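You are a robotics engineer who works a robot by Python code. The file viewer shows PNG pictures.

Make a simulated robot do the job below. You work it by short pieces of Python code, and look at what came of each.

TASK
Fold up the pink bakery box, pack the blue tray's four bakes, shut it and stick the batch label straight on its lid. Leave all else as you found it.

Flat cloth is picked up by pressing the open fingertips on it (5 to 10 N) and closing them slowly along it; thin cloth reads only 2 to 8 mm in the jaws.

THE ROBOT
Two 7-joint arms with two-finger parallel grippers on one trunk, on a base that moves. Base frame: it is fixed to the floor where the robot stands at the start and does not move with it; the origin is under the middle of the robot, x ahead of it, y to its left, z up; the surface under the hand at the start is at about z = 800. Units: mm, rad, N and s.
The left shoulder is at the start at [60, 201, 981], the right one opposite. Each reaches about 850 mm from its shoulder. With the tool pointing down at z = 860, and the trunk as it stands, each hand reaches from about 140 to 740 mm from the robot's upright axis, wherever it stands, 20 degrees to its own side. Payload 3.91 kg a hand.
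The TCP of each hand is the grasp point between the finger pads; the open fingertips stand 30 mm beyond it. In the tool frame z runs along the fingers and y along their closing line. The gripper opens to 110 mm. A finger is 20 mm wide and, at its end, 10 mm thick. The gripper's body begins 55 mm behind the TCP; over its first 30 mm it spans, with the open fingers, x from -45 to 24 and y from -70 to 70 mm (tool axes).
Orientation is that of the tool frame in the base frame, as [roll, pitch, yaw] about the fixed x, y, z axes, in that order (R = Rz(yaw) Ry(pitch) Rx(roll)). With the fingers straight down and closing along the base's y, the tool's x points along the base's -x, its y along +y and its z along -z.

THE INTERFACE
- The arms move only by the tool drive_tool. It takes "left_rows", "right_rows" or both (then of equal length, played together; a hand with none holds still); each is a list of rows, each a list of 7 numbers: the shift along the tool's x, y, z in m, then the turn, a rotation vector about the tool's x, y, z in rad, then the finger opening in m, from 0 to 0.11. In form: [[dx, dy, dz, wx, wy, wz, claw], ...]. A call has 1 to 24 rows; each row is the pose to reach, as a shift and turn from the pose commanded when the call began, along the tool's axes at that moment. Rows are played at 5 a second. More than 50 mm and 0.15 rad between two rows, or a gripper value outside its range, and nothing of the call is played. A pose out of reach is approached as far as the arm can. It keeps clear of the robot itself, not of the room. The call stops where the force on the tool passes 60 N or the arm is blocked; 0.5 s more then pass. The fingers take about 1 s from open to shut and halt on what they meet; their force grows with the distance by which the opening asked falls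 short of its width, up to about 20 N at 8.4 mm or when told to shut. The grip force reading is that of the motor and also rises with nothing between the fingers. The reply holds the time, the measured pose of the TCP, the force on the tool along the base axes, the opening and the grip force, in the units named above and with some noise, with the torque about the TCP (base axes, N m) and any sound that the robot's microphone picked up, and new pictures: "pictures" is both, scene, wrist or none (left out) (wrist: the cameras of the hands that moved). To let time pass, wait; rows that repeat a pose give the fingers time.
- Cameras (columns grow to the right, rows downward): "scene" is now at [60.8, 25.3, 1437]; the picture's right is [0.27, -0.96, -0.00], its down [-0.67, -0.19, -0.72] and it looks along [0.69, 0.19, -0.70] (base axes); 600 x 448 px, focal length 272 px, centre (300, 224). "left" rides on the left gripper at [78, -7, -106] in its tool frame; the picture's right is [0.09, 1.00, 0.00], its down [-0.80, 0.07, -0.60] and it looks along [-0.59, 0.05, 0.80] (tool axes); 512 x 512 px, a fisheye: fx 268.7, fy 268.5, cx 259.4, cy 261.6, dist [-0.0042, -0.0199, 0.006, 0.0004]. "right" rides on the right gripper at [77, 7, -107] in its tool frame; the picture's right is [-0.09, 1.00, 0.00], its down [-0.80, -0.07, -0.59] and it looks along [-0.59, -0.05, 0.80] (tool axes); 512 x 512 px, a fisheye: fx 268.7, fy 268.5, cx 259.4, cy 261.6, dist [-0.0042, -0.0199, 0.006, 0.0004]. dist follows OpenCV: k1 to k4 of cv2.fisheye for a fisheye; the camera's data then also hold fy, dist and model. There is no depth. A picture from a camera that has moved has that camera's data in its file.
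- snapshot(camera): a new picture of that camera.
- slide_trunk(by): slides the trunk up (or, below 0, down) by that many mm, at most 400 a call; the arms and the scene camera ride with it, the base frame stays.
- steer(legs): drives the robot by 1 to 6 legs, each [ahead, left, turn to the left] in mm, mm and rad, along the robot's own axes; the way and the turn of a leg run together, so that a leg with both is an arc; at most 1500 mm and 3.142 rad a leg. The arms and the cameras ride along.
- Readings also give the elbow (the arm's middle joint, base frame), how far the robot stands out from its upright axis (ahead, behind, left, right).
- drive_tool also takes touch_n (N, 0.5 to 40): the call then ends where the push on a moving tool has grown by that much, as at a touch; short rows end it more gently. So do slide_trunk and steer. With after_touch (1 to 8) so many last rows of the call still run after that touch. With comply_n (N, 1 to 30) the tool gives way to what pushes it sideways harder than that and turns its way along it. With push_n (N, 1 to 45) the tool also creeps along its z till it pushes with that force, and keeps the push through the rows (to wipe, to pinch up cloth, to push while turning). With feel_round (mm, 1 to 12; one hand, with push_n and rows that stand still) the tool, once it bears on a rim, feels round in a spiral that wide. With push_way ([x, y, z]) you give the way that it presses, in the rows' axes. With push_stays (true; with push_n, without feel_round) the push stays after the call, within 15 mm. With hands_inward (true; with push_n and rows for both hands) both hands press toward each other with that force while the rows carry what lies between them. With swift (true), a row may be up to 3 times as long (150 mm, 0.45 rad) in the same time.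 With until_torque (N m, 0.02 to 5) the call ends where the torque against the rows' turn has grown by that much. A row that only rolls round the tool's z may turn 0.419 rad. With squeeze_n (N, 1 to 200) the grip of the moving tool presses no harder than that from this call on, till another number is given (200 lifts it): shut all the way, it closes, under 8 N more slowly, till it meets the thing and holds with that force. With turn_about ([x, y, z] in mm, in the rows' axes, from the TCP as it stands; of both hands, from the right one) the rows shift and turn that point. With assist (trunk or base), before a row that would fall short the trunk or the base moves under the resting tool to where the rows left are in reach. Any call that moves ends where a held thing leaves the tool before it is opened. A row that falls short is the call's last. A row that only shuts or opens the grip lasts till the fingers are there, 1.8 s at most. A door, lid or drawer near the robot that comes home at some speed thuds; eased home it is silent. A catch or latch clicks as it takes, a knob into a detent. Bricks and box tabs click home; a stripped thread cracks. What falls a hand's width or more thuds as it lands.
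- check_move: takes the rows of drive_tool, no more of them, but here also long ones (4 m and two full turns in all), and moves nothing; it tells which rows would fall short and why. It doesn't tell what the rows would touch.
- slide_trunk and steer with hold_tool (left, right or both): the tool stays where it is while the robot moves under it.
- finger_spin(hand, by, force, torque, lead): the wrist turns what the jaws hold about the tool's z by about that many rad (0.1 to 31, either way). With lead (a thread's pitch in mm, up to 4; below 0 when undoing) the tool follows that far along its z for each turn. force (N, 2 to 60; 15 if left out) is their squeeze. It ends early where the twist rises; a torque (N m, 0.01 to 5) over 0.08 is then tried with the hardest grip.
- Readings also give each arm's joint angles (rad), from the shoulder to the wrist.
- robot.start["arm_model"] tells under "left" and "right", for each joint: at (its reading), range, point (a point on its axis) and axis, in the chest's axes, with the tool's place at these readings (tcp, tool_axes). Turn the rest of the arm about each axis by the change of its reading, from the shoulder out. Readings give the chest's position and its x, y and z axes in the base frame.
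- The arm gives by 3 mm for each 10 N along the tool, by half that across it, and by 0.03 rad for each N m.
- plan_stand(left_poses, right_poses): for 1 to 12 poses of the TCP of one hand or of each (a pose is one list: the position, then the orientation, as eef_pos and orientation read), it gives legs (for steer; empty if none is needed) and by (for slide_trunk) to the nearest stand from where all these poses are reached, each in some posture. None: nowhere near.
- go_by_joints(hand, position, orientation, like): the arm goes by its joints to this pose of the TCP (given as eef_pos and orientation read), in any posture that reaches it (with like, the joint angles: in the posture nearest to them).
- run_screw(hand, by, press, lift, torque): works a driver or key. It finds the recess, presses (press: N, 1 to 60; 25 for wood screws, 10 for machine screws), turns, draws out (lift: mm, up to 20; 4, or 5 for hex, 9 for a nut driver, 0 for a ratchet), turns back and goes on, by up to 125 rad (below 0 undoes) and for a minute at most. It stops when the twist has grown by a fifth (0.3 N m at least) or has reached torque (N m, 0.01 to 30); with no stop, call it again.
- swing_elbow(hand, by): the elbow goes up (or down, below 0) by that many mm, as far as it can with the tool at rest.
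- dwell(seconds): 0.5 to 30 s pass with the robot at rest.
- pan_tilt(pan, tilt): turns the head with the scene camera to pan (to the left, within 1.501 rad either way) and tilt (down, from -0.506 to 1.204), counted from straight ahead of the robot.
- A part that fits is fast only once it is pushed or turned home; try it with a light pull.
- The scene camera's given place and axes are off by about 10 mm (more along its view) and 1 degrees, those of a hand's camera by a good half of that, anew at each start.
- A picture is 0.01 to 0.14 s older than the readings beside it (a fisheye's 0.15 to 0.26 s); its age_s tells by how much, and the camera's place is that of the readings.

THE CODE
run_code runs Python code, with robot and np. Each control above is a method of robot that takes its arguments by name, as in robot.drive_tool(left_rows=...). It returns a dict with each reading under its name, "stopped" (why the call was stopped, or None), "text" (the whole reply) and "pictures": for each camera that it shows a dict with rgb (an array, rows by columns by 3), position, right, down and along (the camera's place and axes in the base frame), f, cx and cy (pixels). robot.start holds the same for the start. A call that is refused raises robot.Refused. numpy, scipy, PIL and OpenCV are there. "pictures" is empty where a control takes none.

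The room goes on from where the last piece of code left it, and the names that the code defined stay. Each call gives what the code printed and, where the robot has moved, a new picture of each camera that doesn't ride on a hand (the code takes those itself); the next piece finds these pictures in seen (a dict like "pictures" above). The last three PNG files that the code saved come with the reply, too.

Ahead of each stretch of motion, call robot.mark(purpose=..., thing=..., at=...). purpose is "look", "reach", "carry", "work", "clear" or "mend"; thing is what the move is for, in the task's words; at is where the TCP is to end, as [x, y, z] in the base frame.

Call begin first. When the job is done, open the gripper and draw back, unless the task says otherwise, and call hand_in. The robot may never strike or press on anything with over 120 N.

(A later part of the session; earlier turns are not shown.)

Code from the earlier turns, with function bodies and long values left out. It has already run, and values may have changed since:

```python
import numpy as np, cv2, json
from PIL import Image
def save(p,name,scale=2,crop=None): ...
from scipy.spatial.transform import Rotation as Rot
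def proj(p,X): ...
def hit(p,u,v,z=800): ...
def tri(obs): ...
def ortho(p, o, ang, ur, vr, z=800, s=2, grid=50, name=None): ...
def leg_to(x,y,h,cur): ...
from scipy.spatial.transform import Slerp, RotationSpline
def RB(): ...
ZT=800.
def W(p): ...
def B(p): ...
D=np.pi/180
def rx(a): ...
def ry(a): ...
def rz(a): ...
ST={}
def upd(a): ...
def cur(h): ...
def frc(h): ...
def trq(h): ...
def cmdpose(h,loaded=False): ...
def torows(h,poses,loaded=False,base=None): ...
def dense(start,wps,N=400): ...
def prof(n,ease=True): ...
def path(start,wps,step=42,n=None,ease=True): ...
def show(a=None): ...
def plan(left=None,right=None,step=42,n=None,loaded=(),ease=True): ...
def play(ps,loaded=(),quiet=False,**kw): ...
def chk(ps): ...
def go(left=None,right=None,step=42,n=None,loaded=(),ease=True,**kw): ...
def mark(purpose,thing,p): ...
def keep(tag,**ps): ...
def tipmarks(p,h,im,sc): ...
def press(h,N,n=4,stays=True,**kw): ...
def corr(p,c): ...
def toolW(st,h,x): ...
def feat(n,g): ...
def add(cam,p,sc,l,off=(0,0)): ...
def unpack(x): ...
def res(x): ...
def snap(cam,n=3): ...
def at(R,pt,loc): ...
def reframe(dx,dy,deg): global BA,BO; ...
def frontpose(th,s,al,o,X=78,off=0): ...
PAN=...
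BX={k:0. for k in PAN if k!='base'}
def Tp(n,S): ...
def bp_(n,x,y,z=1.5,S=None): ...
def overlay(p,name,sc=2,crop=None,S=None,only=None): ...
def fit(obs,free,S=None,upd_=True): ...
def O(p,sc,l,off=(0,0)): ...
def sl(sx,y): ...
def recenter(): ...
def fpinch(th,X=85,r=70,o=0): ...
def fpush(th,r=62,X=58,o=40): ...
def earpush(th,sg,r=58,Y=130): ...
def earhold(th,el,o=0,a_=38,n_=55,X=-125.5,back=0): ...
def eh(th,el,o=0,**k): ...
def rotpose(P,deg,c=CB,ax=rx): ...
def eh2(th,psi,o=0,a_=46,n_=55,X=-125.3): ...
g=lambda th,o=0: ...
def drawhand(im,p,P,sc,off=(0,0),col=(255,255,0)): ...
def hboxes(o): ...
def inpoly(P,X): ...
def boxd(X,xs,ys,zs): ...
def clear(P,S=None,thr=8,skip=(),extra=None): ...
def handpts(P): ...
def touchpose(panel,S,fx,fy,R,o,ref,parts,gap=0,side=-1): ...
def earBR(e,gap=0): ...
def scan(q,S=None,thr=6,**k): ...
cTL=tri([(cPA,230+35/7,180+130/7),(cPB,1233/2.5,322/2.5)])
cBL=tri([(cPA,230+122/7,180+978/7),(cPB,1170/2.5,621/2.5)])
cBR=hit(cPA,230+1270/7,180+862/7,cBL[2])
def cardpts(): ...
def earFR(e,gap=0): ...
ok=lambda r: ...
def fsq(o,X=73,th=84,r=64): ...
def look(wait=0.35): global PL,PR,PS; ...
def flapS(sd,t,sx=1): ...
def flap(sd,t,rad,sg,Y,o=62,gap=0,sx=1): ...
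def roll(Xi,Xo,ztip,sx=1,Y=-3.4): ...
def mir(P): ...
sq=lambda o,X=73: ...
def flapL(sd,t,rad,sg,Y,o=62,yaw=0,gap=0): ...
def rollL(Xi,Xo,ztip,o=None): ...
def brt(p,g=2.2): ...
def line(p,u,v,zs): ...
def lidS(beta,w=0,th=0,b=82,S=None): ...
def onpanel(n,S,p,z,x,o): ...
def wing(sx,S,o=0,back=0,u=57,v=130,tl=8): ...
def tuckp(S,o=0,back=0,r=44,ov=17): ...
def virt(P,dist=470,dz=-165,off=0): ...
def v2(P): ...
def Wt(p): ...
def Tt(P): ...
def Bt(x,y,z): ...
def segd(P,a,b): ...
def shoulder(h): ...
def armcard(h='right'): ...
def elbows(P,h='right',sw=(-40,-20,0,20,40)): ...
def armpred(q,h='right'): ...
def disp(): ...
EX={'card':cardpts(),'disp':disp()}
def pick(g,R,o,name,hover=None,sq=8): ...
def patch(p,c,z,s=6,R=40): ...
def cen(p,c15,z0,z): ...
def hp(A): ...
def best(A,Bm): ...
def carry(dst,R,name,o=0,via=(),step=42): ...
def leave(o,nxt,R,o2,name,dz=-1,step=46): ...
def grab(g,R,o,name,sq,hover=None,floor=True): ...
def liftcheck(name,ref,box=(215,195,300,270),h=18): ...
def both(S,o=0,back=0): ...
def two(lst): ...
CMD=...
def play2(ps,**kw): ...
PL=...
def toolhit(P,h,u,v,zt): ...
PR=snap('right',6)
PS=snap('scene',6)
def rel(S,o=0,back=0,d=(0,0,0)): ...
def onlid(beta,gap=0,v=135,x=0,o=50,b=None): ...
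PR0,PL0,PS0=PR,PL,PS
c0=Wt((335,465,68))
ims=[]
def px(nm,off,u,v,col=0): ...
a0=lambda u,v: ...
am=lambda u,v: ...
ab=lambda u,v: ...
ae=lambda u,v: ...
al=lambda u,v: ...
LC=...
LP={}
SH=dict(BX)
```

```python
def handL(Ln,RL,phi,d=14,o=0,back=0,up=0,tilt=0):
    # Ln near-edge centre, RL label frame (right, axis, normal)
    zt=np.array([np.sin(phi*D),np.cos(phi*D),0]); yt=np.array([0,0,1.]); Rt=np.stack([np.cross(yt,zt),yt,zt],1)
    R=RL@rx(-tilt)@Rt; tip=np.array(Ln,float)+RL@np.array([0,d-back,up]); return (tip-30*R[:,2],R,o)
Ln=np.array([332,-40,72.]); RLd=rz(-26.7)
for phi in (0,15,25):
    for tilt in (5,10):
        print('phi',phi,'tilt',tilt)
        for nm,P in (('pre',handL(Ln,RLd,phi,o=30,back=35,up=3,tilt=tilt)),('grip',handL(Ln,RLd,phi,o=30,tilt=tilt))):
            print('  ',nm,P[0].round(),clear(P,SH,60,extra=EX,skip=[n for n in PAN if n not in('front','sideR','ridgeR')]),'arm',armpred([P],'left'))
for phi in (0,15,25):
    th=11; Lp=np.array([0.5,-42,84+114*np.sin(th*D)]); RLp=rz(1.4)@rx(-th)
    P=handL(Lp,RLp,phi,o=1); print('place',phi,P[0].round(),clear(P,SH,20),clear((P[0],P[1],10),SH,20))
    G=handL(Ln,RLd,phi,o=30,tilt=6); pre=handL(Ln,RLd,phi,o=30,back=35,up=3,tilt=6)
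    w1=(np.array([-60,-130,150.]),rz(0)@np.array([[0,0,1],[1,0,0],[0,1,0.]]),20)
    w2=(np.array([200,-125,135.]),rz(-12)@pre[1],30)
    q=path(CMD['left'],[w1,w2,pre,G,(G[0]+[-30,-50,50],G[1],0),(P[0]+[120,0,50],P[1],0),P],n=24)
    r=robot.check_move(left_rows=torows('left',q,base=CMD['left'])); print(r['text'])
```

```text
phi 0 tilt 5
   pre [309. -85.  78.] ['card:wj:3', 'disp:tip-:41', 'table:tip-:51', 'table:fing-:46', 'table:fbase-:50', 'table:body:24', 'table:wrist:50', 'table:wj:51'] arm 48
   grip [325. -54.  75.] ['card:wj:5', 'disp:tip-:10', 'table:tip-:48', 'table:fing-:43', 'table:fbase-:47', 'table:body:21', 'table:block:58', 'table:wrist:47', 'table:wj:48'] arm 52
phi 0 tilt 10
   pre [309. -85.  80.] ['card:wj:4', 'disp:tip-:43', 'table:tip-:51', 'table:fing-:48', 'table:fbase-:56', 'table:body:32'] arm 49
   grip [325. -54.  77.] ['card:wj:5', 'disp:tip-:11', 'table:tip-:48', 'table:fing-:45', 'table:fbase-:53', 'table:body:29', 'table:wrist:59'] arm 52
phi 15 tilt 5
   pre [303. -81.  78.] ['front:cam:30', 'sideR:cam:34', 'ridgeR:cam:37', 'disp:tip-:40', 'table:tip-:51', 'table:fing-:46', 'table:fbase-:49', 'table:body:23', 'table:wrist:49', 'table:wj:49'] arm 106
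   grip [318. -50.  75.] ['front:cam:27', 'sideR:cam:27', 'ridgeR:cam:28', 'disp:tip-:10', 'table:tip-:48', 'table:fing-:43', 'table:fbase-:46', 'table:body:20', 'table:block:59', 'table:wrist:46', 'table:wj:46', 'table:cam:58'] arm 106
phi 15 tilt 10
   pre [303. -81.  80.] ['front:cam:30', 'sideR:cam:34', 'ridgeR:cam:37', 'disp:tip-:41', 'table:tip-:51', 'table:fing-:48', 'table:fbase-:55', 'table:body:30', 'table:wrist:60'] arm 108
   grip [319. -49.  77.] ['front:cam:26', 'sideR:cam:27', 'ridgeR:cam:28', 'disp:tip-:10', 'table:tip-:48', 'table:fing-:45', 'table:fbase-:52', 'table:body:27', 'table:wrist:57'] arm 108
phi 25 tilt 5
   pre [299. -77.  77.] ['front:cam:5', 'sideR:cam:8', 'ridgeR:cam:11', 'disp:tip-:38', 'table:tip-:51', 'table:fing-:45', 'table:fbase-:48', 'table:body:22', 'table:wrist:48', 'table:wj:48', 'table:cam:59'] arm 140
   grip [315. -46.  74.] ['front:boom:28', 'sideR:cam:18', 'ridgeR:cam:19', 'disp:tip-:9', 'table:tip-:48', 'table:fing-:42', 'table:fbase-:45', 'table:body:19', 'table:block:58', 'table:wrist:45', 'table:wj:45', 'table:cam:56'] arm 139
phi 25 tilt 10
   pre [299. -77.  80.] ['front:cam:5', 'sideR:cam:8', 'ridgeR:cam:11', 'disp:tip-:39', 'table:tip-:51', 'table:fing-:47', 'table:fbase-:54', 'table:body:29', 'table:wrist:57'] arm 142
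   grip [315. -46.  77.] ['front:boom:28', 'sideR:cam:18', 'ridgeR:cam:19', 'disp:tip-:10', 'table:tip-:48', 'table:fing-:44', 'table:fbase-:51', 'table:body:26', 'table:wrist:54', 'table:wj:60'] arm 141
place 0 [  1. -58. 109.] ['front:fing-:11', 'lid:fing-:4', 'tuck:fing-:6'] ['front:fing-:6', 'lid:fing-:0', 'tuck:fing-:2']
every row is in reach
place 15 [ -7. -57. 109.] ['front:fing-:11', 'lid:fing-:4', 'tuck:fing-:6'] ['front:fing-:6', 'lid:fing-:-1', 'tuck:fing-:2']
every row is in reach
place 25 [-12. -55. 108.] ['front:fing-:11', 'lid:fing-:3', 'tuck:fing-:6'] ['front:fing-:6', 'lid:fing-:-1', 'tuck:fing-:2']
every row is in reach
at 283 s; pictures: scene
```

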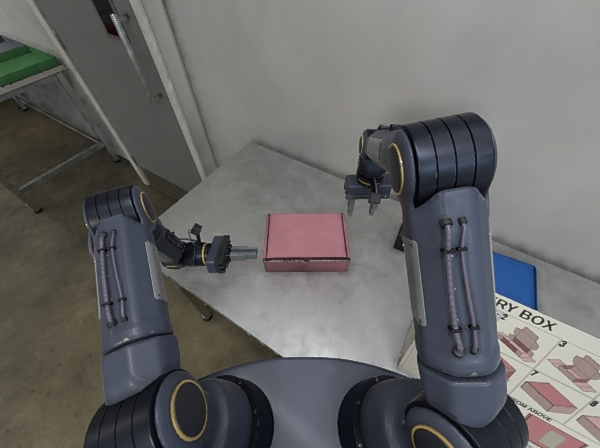

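```python
PHI,TILT=15,6
G=handL(Ln,RLd,PHI,o=30,tilt=TILT); pre=handL(Ln,RLd,PHI,o=30,back=34,up=3,tilt=TILT)
R0l=CMD['left'][1]
sl=Slerp([0,1],Rot.from_matrix([R0l,pre[1]]))
Rx_=np.array([[0,0,1],[1,0,0],[0,1,0.]])
wps=[(np.array([-135,-118,132.]),Rot.from_rotvec(0.3*Rot.from_matrix(Rx_@R0l.T).as_rotvec()).as_matrix()@R0l,14),
     (np.array([20,-140,148.]),rz(8)@Rx_,22),
     (np.array([215,-128,138.]),rz(-10)@pre[1],30),
     (np.array([285,-104,100.]),rz(-1)@pre[1],30),pre]
q=path(CMD['left'],wps,step=46); print(len(q))
rh={'rhand':handpts(CMD['right'])}
scan(q,SH,22,extra={**EX,**rh}); print(armpred(q,'left'))
r=robot.check_move(left_rows=torows('left',q,base=CMD['left'])); print(r['text'])
for P in q: print(P[0].round(),P[1][:,2].round(2),P[1][:,1].round(2))
```

```text
20
0 [-171.  -81.  115.] ['sideL:tip-:21', 'ridgeL:tip-:21']
6 [ -81. -132.  142.] ['front:body:20', 'earFL:body:22']
7 [ -61. -135.  144.] ['front:body:16', 'earFL:body:18', 'sideL:body:22']
8 [ -40. -138.  146.] ['front:body:21']
107
every row is in reach
[-171.  -81.  115.] [1.   0.03 0.  ] [ 0.03 -0.95  0.3 ]
[-159.  -98.  123.] [ 1.    0.03 -0.  ] [ 0.02 -0.91  0.42]
[-146. -112.  129.] [ 1.    0.02 -0.  ] [ 0.02 -0.85  0.52]
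[-131. -119.  133.] [ 1.    0.02 -0.  ] [ 0.02 -0.78  0.62]
[-116. -124.  136.] [1.   0.04 0.  ] [ 0.02 -0.7   0.71]
[ -99. -128.  139.] [1.   0.05 0.01] [ 0.03 -0.61  0.79]
[ -81. -132.  142.] [1.   0.07 0.01] [ 0.03 -0.51  0.86]
[ -61. -135.  144.] [1.   0.09 0.01] [ 0.02 -0.4   0.92]
[ -40. -138.  146.] [0.99 0.1  0.01] [ 0.02 -0.29  0.96]
[ -17. -139.  147.] [0.99 0.12 0.01] [ 0.01 -0.17  0.99]
[   9. -140.  148.] [0.99 0.13 0.  ] [ 0.   -0.05  1.  ]
[  38. -140.  148.] [ 0.98  0.2  -0.01] [0.01 0.01 1.  ]
[  76. -139.  147.] [ 0.95  0.31 -0.03] [0.03 0.02 1.  ]
[ 120. -136.  145.] [ 0.91  0.41 -0.05] [0.04 0.04 1.  ]
[ 165. -133.  142.] [ 0.86  0.51 -0.07] [0.05 0.06 1.  ]
[ 206. -129.  139.] [ 0.8  0.6 -0.1] [0.06 0.08 1.  ]
[ 244. -122.  129.] [ 0.74  0.66 -0.1 ] [0.06 0.09 0.99]
[ 277. -109.  106.] [ 0.69  0.72 -0.1 ] [0.05 0.09 0.99]
[296. -92.  88.] [ 0.67  0.74 -0.1 ] [0.05 0.09 0.99]
[303. -80.  78.] [ 0.66  0.74 -0.1 ] [0.05 0.09 0.99]
at 283 s; pictures: scene
```

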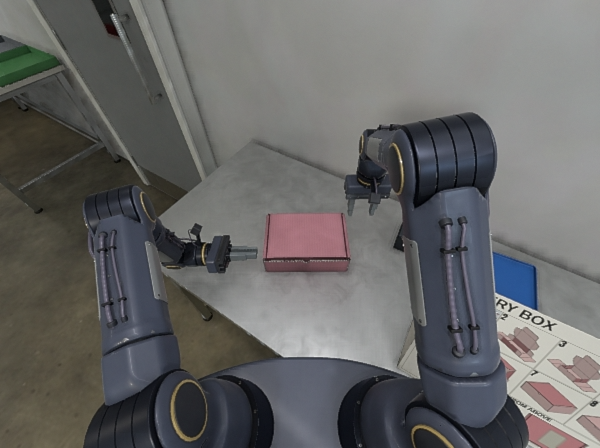

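```python
wps[0]=(np.array([-138,-124,134.]),)+wps[0][1:]; wps[1]=(np.array([20,-146,150.]),)+wps[1][1:]
q=path(CMD['left'],wps,step=46); scan(q,SH,20,extra={**EX,**rh})
mark('reach','batch label',G[0])
a=play2({'left':q+[q[-1]]})
look(); save(PL,'l.png',2); save(PR,'r.png',2); print(ST['left_joint angles']); armcard('left')
```

```text
t 287.6 stopped: None ["left joints allow a turn about the tool's z of: [1.396, -5.76]"]
left p [303.6 -82.2  78.7] z [ 0.671  0.735 -0.101] y [0.045 0.096 0.994] o 29.2 g 0.1 F [ 1.1  0.5 -0.3] T [ 0.01  0.01 -0.01] elb [ -24. -199.  345.]
right p [153.3  22.3 203.5] z [-0.005 -0.003 -1.   ] y [-1.    -0.028  0.005] o 50.3 g 0.0 F [-0.3  0.3  0.4] T [-0.04 -0.03  0.02] elb [ 138. -244.  579.]
[-0.559, 1.758, 0.337, 1.344, -0.07, -1.169, -2.159]
card clearance: forearm axis 111.0 upper arm axis 344.0 hand 65.0
at 288 s; pictures: scene, l.png, r.png
```

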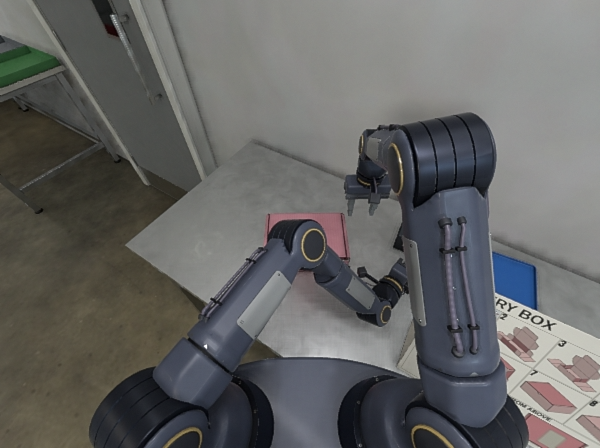

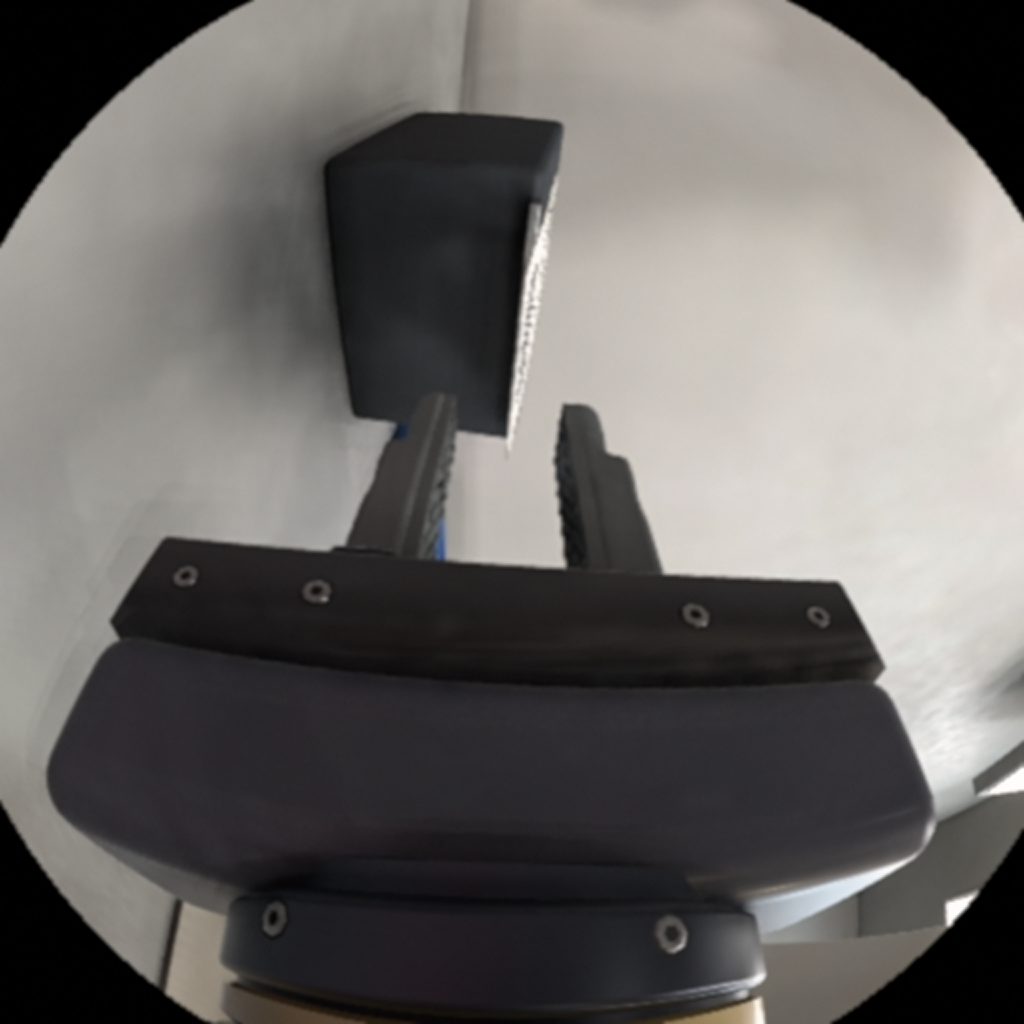

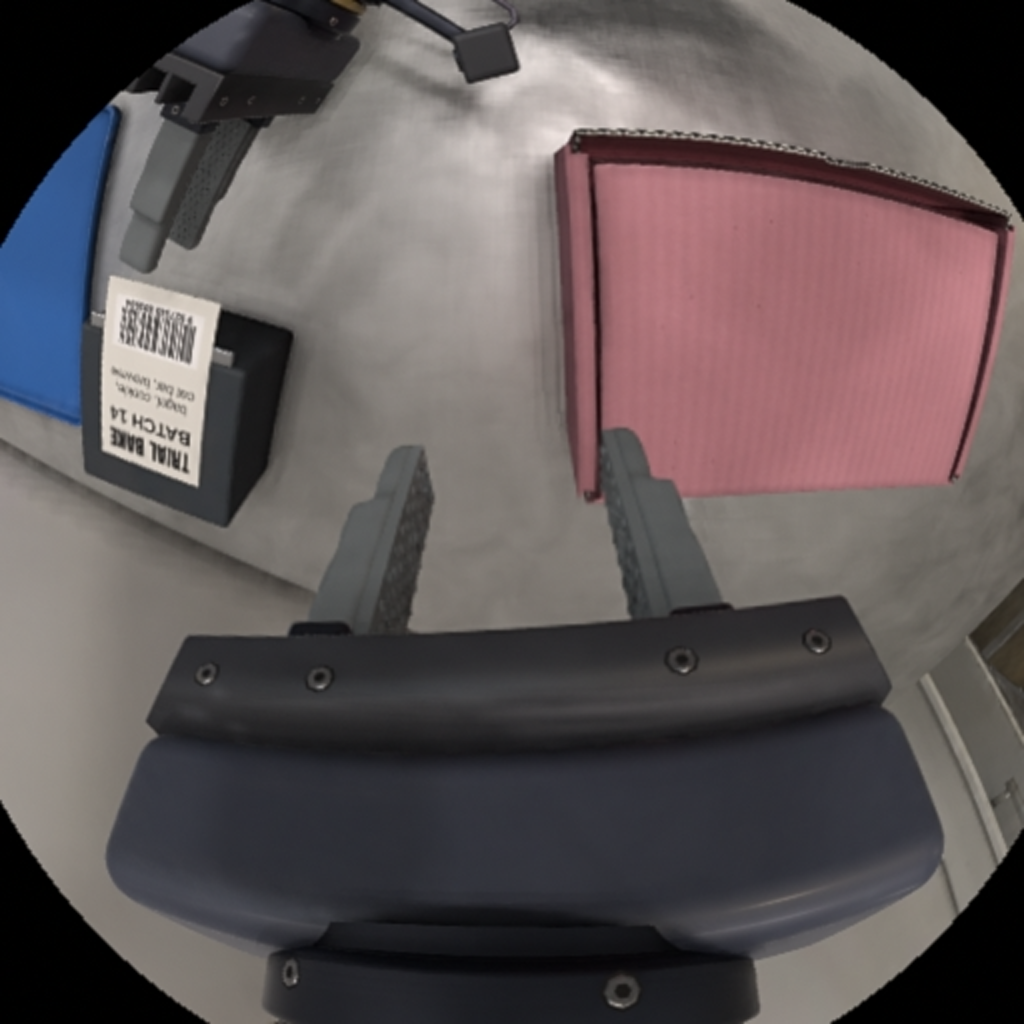

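```python
PR1_,PL1_=PR,PL
save(PR,'a.png',6,(30,100,160,270)); save(PL,'b.png',6,(190,50,330,260))
```

```text
at 288 s; pictures: a.png, b.png
```

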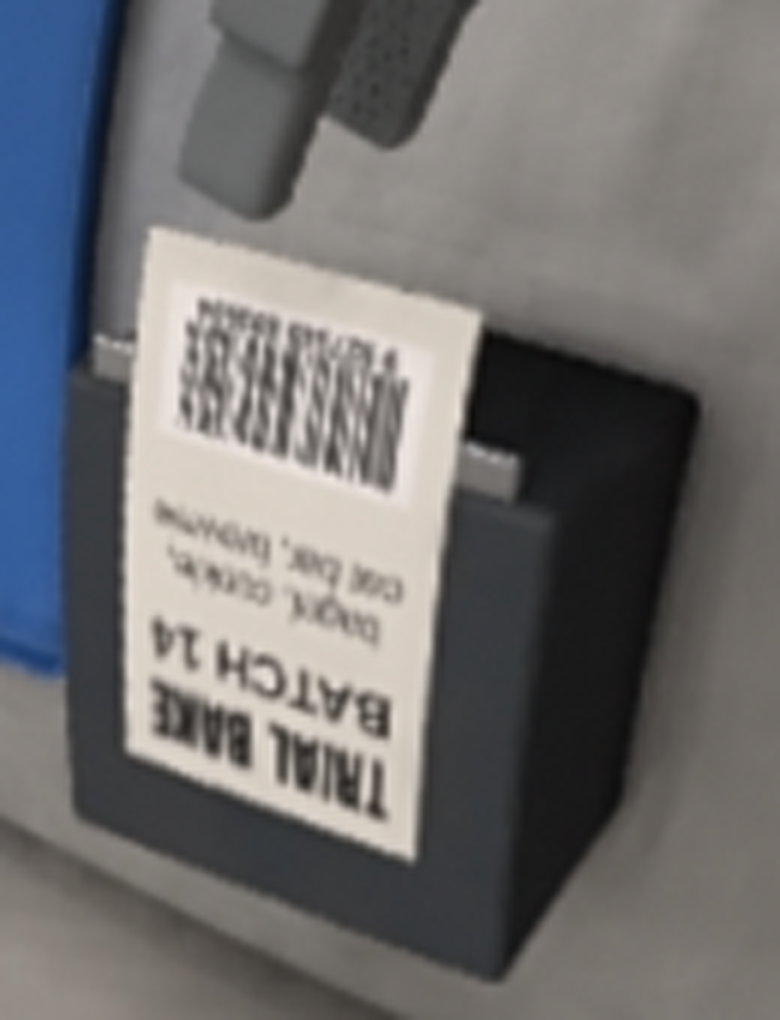

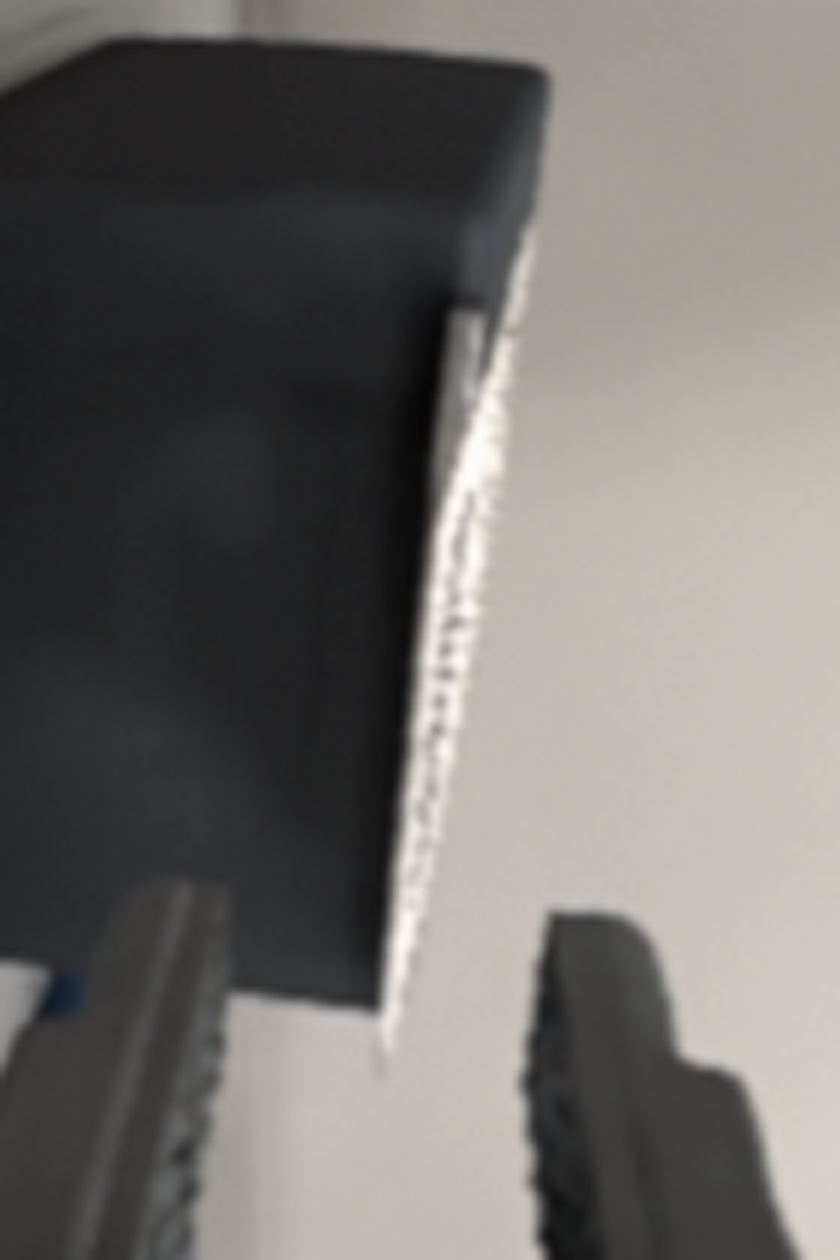

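```python
r1=lambda u,v:(PR1_,30+u/6,100+v/6); l1=lambda u,v:(PL1_,190+u/6,50+v/6)
LC2={'NR':[r1(150,227),l1(381,1078)],'NL':[r1(484,313),l1(436,525)],'FL':[r1(415,863),l1(530,228)],'barL':[r1(521,456),l1(470,312)],'dTL':[r1(555,512),l1(470,205)],'dBL':[r1(700,400),(PL1_,326/2,165/2)],
 'upTip':[r1(283,203),l1(553,913)],'loTip':[r1(392,148),l1(228,885)]}
for k,o in LC2.items():
    X=tri(o); print(k,B(X).round(1),[tuple((proj(p,X)-[u,v]).round(1).tolist()) for p,u,v in o])
    if k in LC:
        o=o+LC[k][1:]; X=tri(o); print('    all',B(X).round(1),[tuple((proj(p,X)-[u,v]).round(1).tolist()) for p,u,v in o])
p,R,o=cur('left'); print('model tips',(p+R@[9.5,o/2,30]).round(1),(p+R@[9.5,-o/2,30]).round(1))
for z in (72,74,76): print(z,[B(hit(*r1(u,v),ZT+z))[:2].round(1) for u,v in [(484,313),(150,227),(126,751),(415,863)]])
```

```text
NR [361.4 -57.6  74.2] [(-0.0, -0.0), (-0.0, -0.1)]
    all [361.7 -57.4  75.1] [(-0.6, 0.4), (1.2, -0.0), (-0.3, 1.2), (-0.9, 2.3), (2.5, 1.4), (1.2, 2.1)]
NL [294.7 -24.3  73.6] [(-1.1, -0.7), (-0.3, -2.4)]
    all [294.4 -23.6  73.4] [(-0.7, -0.2), (-0.4, -3.7), (-0.5, 0.3), (-1.3, 1.7), (1.5, 1.4), (1.2, 1.5)]
FL [347.6  78.2  73.6] [(-0.9, -0.3), (-0.2, -1.2)]
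    all [344.4  76.6  76.3] [(-0.3, -0.4), (2.8, -2.1), (-0.4, 1.0), (-0.8, 1.2), (0.5, 2.1)]
barL [294.    2.4  73. ] [(-0.4, -0.2), (-0.1, -0.7)]
    all [294.3   2.2  72. ] [(-0.2, -0.6), (-1.8, -0.4), (-0.0, 0.8), (-0.9, 1.2), (1.3, -1.2)]
dTL [290.6  14.3  71.2] [(0.3, 0.1), (0.1, 0.5)]
    all [291.8  14.2  69.9] [(-0.2, -0.3), (-2.2, 1.8), (0.7, 0.4), (-0.5, 1.2), (1.3, 0.0)]
dBL [292.1  15.3   1.3] [(-0.5, -0.2), (-0.2, -1.0)]
    all [291.3  14.2   1.7] [(-0.3, -1.0), (-0.5, -0.8), (0.6, -0.3), (-0.7, 1.1)]
upTip [317.  -52.7  90.1] [(0.0, 0.0), (0.0, 0.1)]
loTip [314.2 -55.6  59.5] [(-0.2, -0.2), (-0.1, -0.7)]
model tips [317.4 -52.4  89.9] [316.  -55.2  60.9]
72 [array([294.6, -23.1]), array([363.4, -57.6]), array([417. ,  44.3]), array([347.9,  79.7])]
74 [array([293.4, -23.4]), array([361.6, -57.6]), array([414.7,  43.5]), array([346.2,  78.5])]
76 [array([292.1, -23.6]), array([359.8, -57.6]), array([412.5,  42.6]), array([344.5,  77.4])]
at 288 s; pictures: none, as the robot has not moved
```

```python
Ln=np.array([327.7,-40.5,73.0]); RLd=rz(-26.9)
G=handL(Ln,RLd,PHI,d=14,o=16,tilt=TILT); print(G[0].round(1),CMD['left'][0].round(1))
mark('reach','batch label',G[0])
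q=path(CMD['left'],[G],n=4)
a=play2({'left':q+[(G[0],G[1],0)]+[(G[0],G[1],0)]})
look(); save(PL,'l.png',2); save(PR,'r.png',4,(10,40,210,290))
```

```text
[314.1 -50.2  76. ] [303.1 -80.1  78. ]
t 289.4 stopped: None ["left joints allow a turn about the tool's z of: [1.396, -5.585]"]
left p [316.7 -53.8  79.7] z [ 0.671  0.736 -0.093] y [0.042 0.088 0.995] o 0.5 g 20.4 F [-0.7 -1.9  4.8] T [ 0.26 -0.09  0.11] elb [ -24. -198.  340.]
right p [153.   22.2 203.5] z [-0.003 -0.001 -1.   ] y [-1.    -0.028  0.003] o 50.3 g 0.0 F [ 0.1 -0.3 -0.6] T [ 0.01 -0.02 -0.01] elb [ 138. -244.  579.]
at 289 s; pictures: scene, l.png, r.png
```

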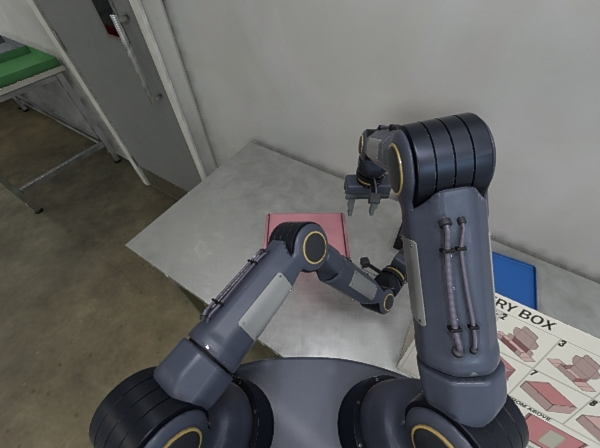

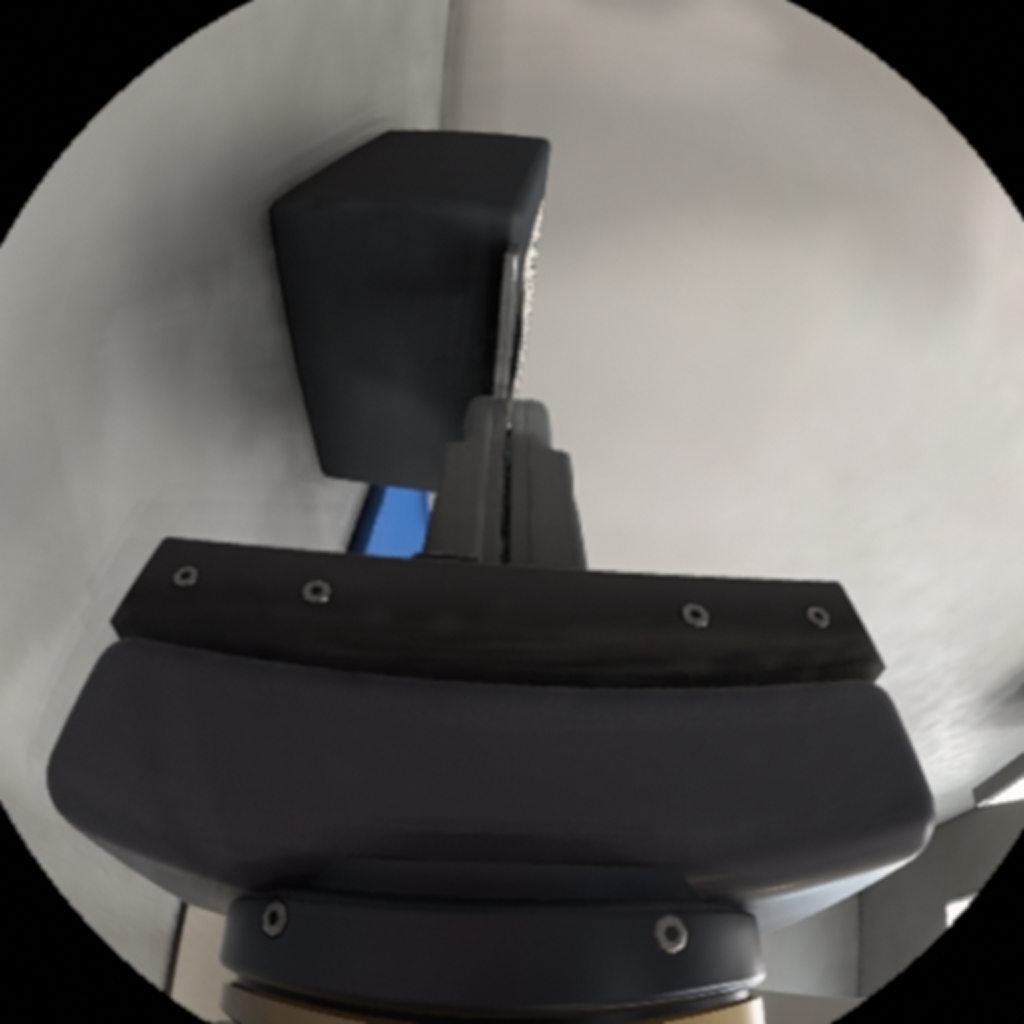

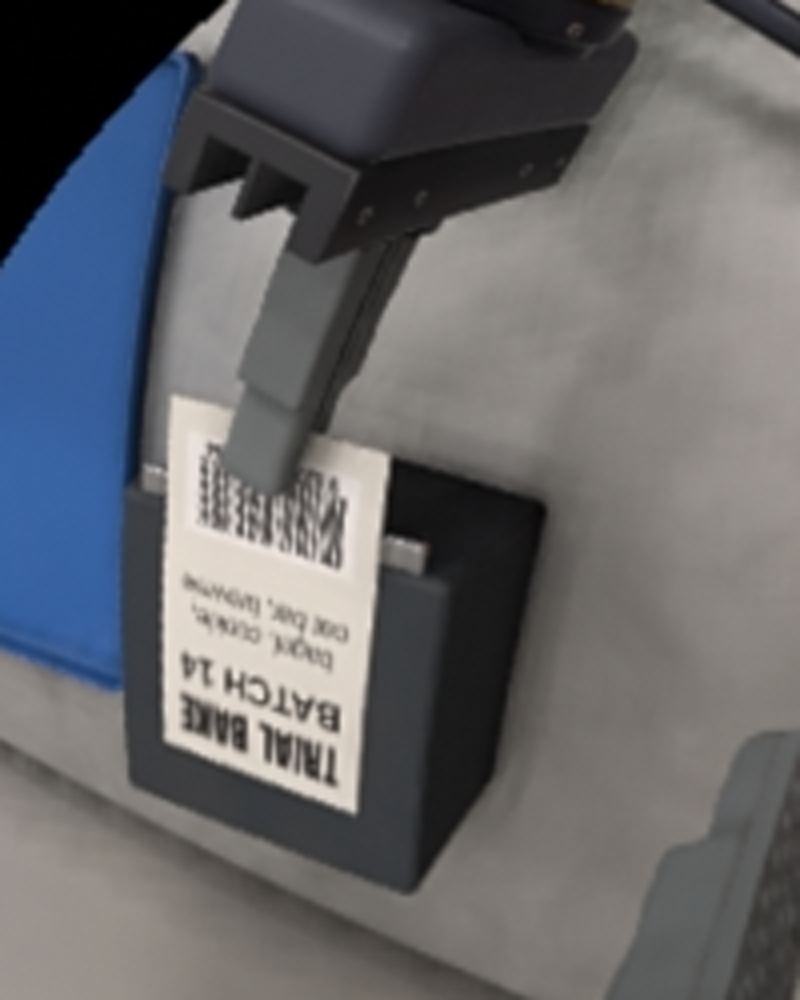

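```python
ax=RLd[:,1]
P1=(G[0]-ax*8+[0,0,14],G[1],0); P2=(G[0]-ax*26+[0,0,36],G[1],0)
mark('carry','batch label',P2[0])
q=path(CMD['left'],[P1,P2],n=6)
a=play2({'left':q+[q[-1]]},touch_n=16)
look(); save(PL,'l.png',2); save(PR,'r.png',4,(10,20,210,290))
```

```text
t 291.6 stopped: None ["left joints allow a turn about the tool's z of: [1.222, -5.934]"]
left p [302.6 -76.2 114.2] z [ 0.669  0.736 -0.107] y [0.05  0.099 0.994] o 0.5 g 20.0 F [ 1.  -0.8 -0.4] T [ 0.03 -0.05  0.06] elb [ -34. -194.  374.]
right p [153.2  22.3 203.6] z [-0.005 -0.003 -1.   ] y [-1.    -0.028  0.005] o 50.3 g 0.1 F [ 1.   0.4 -0.5] T [-0.02 -0.02  0.  ] elb [ 138. -243.  578.]
at 292 s; pictures: scene, l.png, r.png
```

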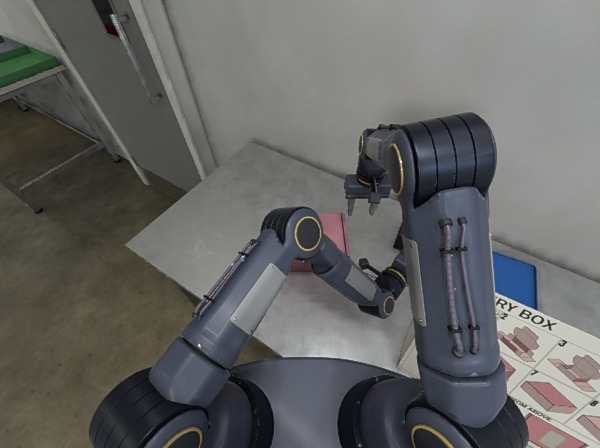

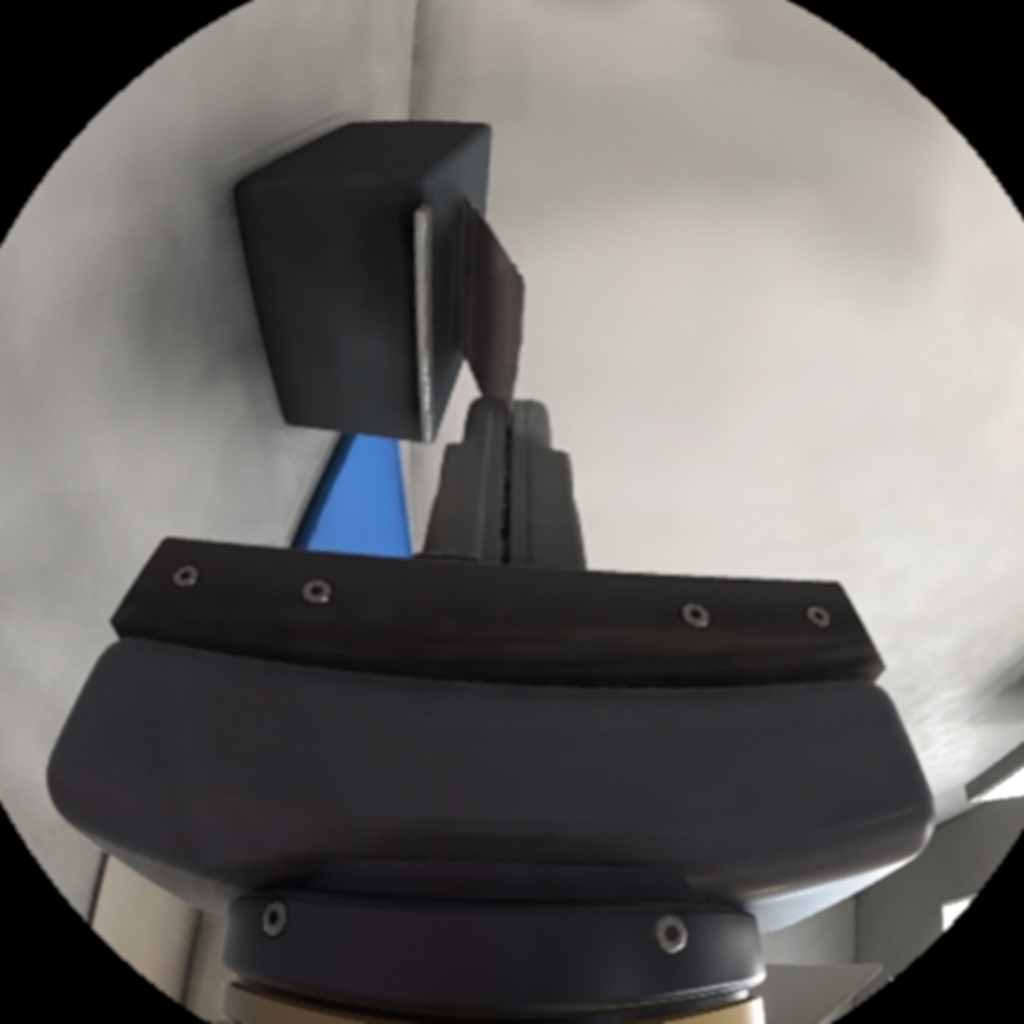

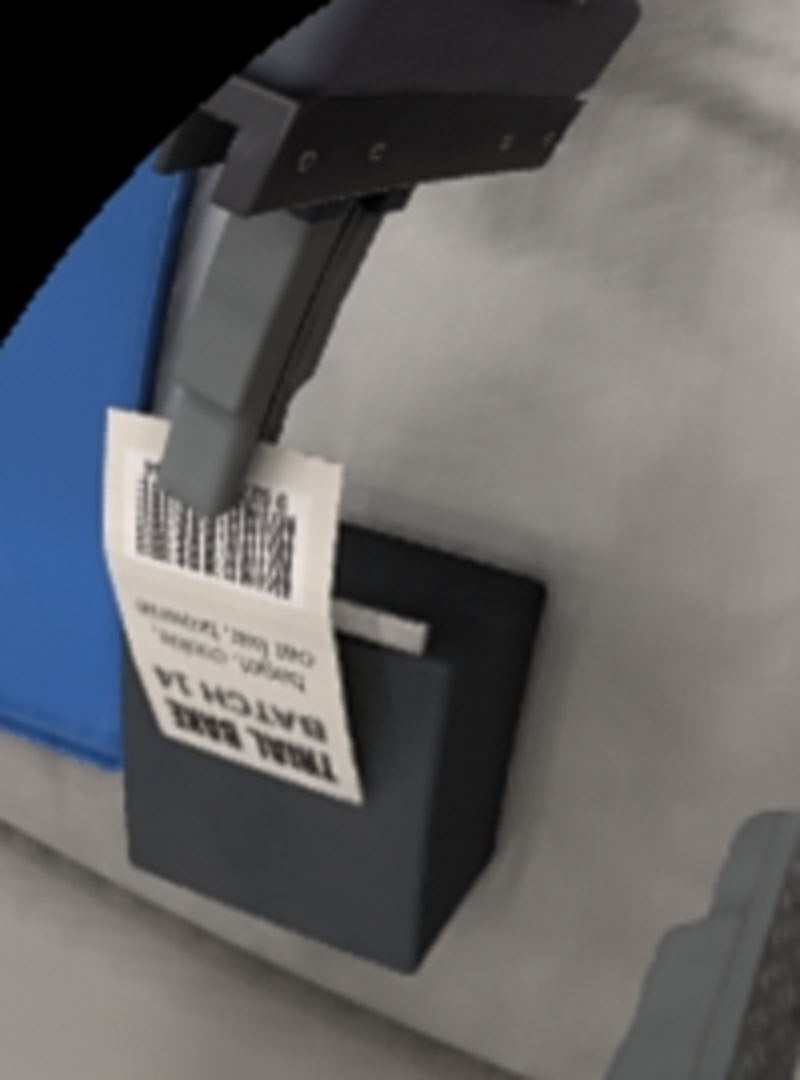

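```python
PR2_=PR
im=ortho(PR,W((0,0,0)),np.arctan2(RB()[1,1],RB()[0,1]),(-150,150),(-110,120),z=ZT+84,s=3,grid=50,name='a.png')
RLp=rz(1.4)
H=handL((0,-15,178),RLp,PHI,d=14,o=0,tilt=6); print(H[0].round())
C=CMD['left']
wl=[(C[0]+[-10,-4,45],C[1],0),(np.array([215,-70,183.]),rz(8)@C[1],0),H]
Rr=CMD['right'][1]; HR=(np.array([0,85,250.]),Rr,34)
wr=[(np.array([110,55,232.]),Rr,44),HR]
ql=path(C,wl,step=34); n=len(ql); qr=path(CMD['right'],wr,n=n-6)+[HR]*6; print(n)
for i,(A_,B_) in enumerate(zip(ql,qr)):
    tip=A_[0]+30*A_[1][:,2]; lab=np.array([tip+A_[1]@rz(0)@ry(PHI)@np.array([x,0,z]) for x in(-38,0,38) for z in(-14,30,65,100)])
    print(i,A_[0].round(),B_[0].round(),clear(A_,SH,25,extra={**EX,'rh':handpts(B_)}),round(min(boxd((lab-B_[0])@B_[1],*b[1:]).min() for b in hboxes(B_[2]))))
print(robot.check_move(left_rows=torows('left',ql,base=CMD['left']),right_rows=torows('right',qr,base=CMD['right']))['text'])
```

```text
[ -7. -30. 181.]
14
0 [301. -75. 129.] [142.  31. 212.] [] 138
1 [294. -77. 155.] [125.  46. 225.] [] 152
2 [278. -76. 168.] [105.  57. 234.] [] 156
3 [248. -74. 178.] [ 83.  67. 240.] [] 150
4 [218. -70. 183.] [ 59.  75. 245.] [] 143
5 [191. -67. 183.] [ 34.  81. 248.] [] 141
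6 [164. -63. 183.] [ 12.  84. 250.] [] 134
7 [137. -59. 183.] [ -0.  85. 250.] [] 116
8 [109. -54. 183.] [  0.  85. 250.] [] 89
9 [ 82. -49. 183.] [  0.  85. 250.] [] 65
10 [ 54. -44. 182.] [  0.  85. 250.] [] 52
11 [ 26. -38. 182.] [  0.  85. 250.] [] 53
12 [  4. -33. 181.] [  0.  85. 250.] [] 51
13 [ -7. -30. 181.] [  0.  85. 250.] [] 51
every row is in reach
at 292 s; pictures: scene, a.png
```

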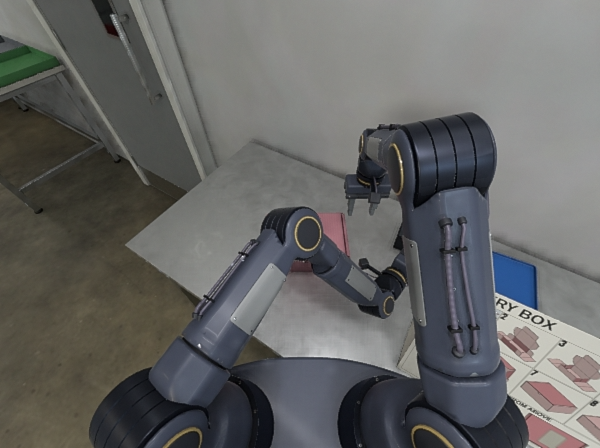

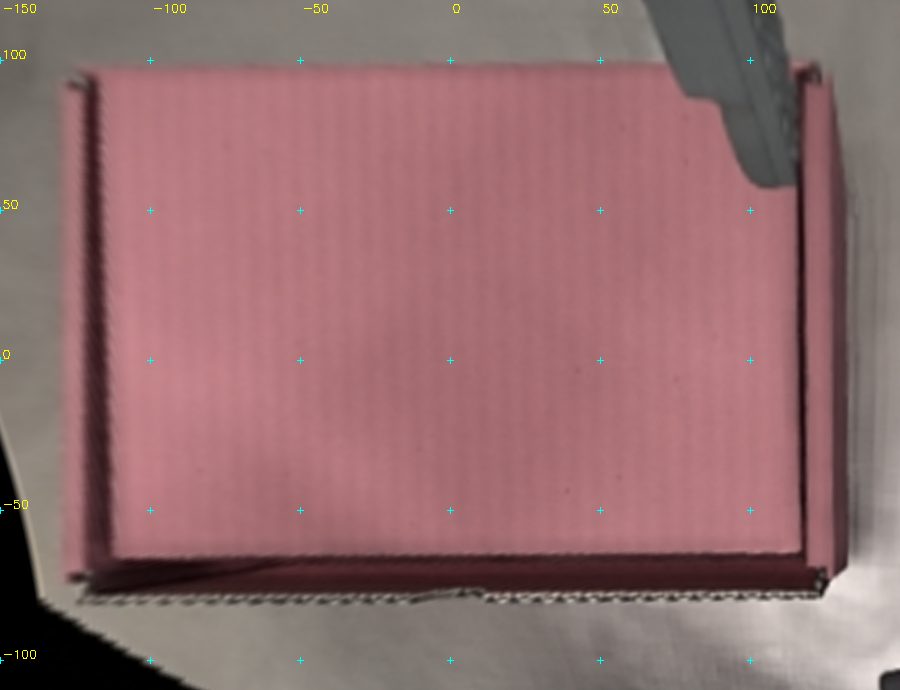

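```python
RLp=rz(0.6)
H=handL((1,-18,178),RLp,PHI,d=14,o=0,tilt=6); wl[-1]=H
ql=path(C,wl,step=30); n=len(ql); qr=path(CMD['right'],wr,n=n-5)+[HR]*5
mark('carry','batch label',H[0])
a=play2({'left':ql+[ql[-1]],'right':qr+[qr[-1]]})
look(); save(PL,'l.png',2); save(PR,'r.png',2); print(ST['left_joint angles'])
```

```text
t 295.9 stopped: None ["left joints allow a turn about the tool's z of: [1.396, -6.283]", "right joints allow a turn about the tool's z of: [2.967, -3.491]"]
left p [ -9.1 -33.7 180.9] z [ 0.254  0.962 -0.099] y [-0.002  0.103  0.995] o 0.5 g 19.8 F [-0.5  0.1 -0.8] T [-0.01 -0.01  0.  ] elb [-206. -165.  467.]
right p [  0.9  83.7 248.1] z [ 0.006 -0.005 -1.   ] y [-1.    -0.028 -0.006] o 34.5 g 0.0 F [-0.3  0.2 -0.3] T [-0.01 -0.01 -0.03] elb [  70. -219.  518.]
[-0.14, 1.225, 0.225, 2.115, 0.042, -1.587, -2.091]
at 296 s; pictures: scene, l.png, r.png
```

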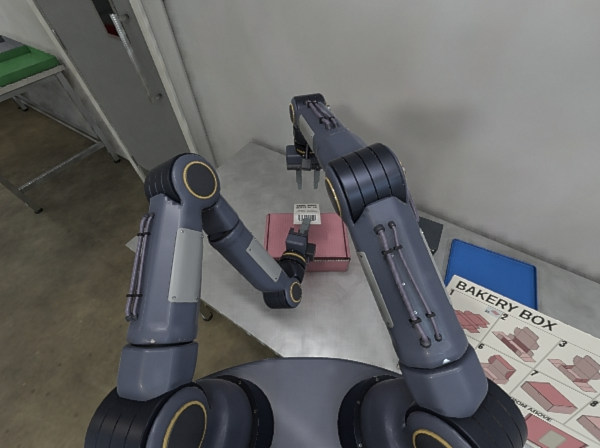

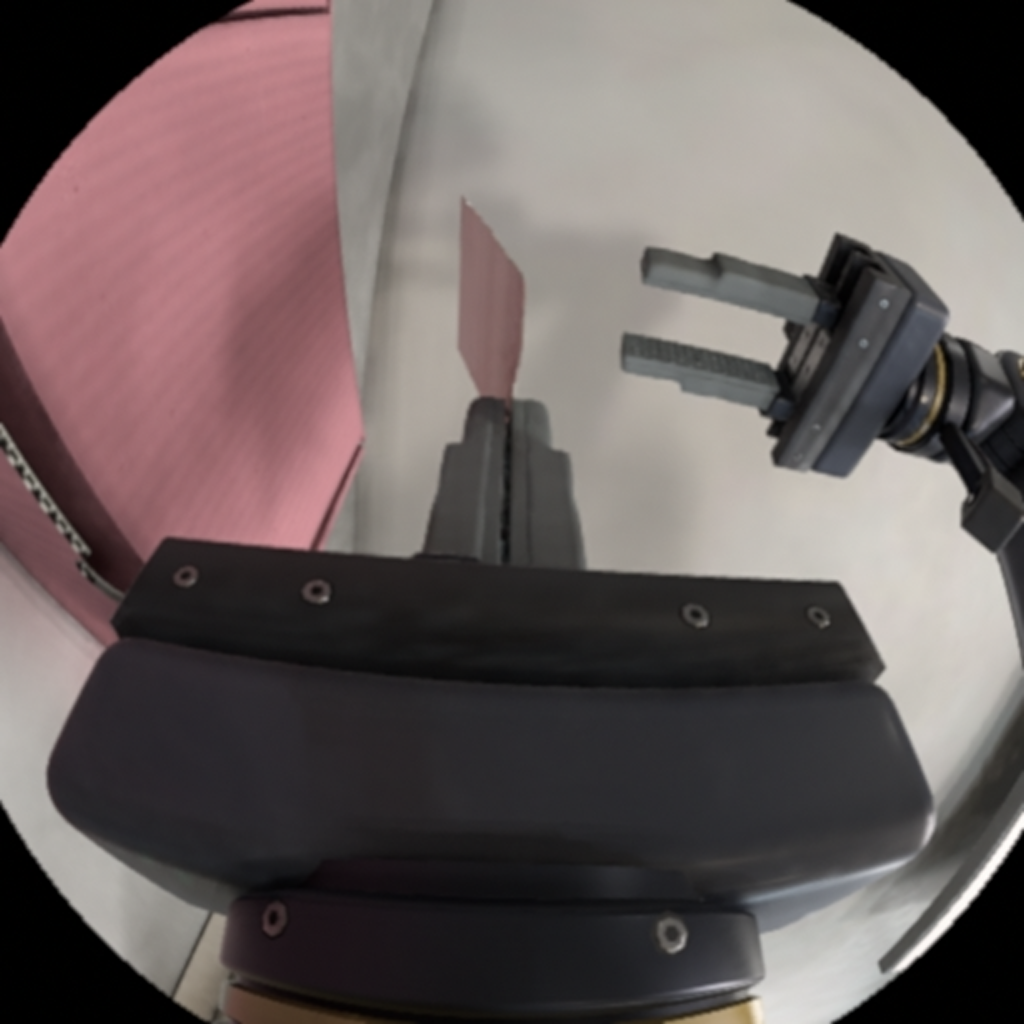

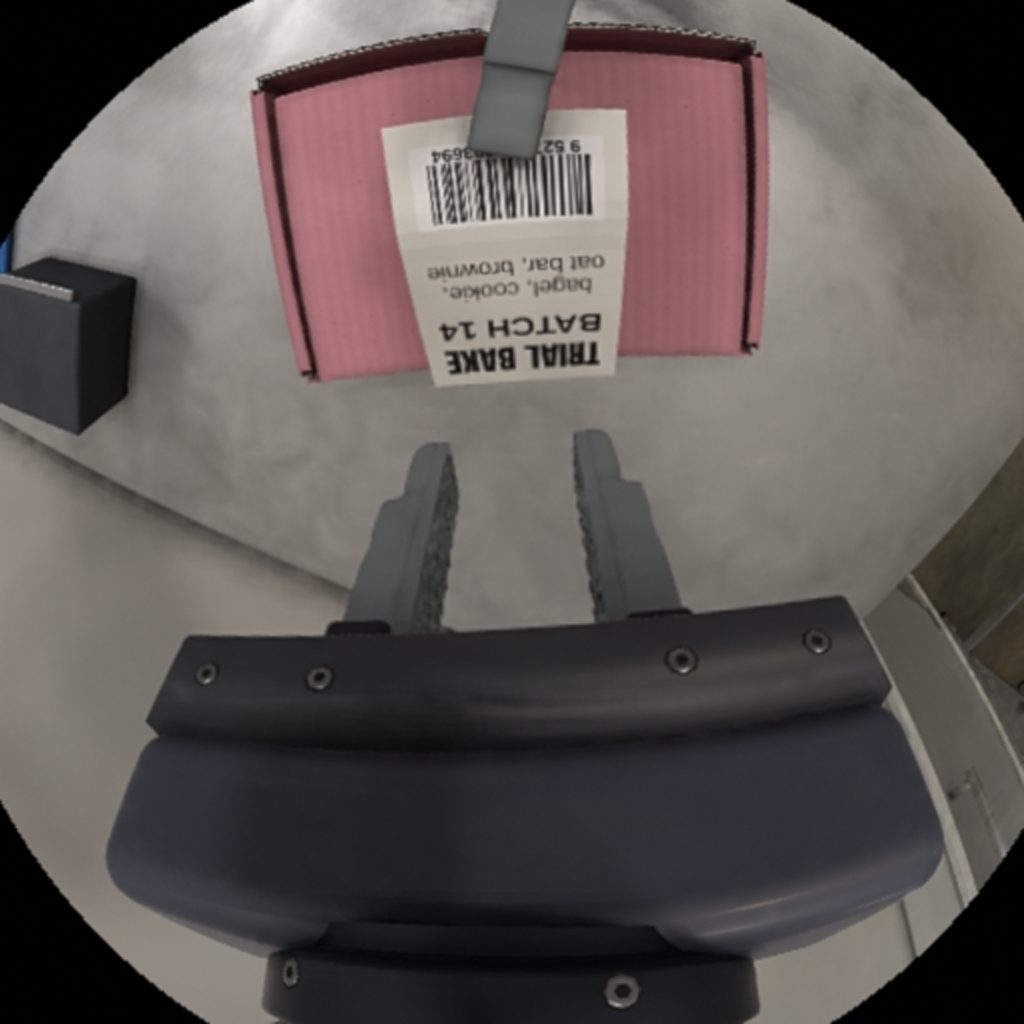

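```python
PR3_,PL3_=PR,PL
save(PR,'a.png',5,(115,0,395,205)); save(PL,'b.png',7,(205,85,295,225))
```

```text
at 296 s; pictures: a.png, b.png
```

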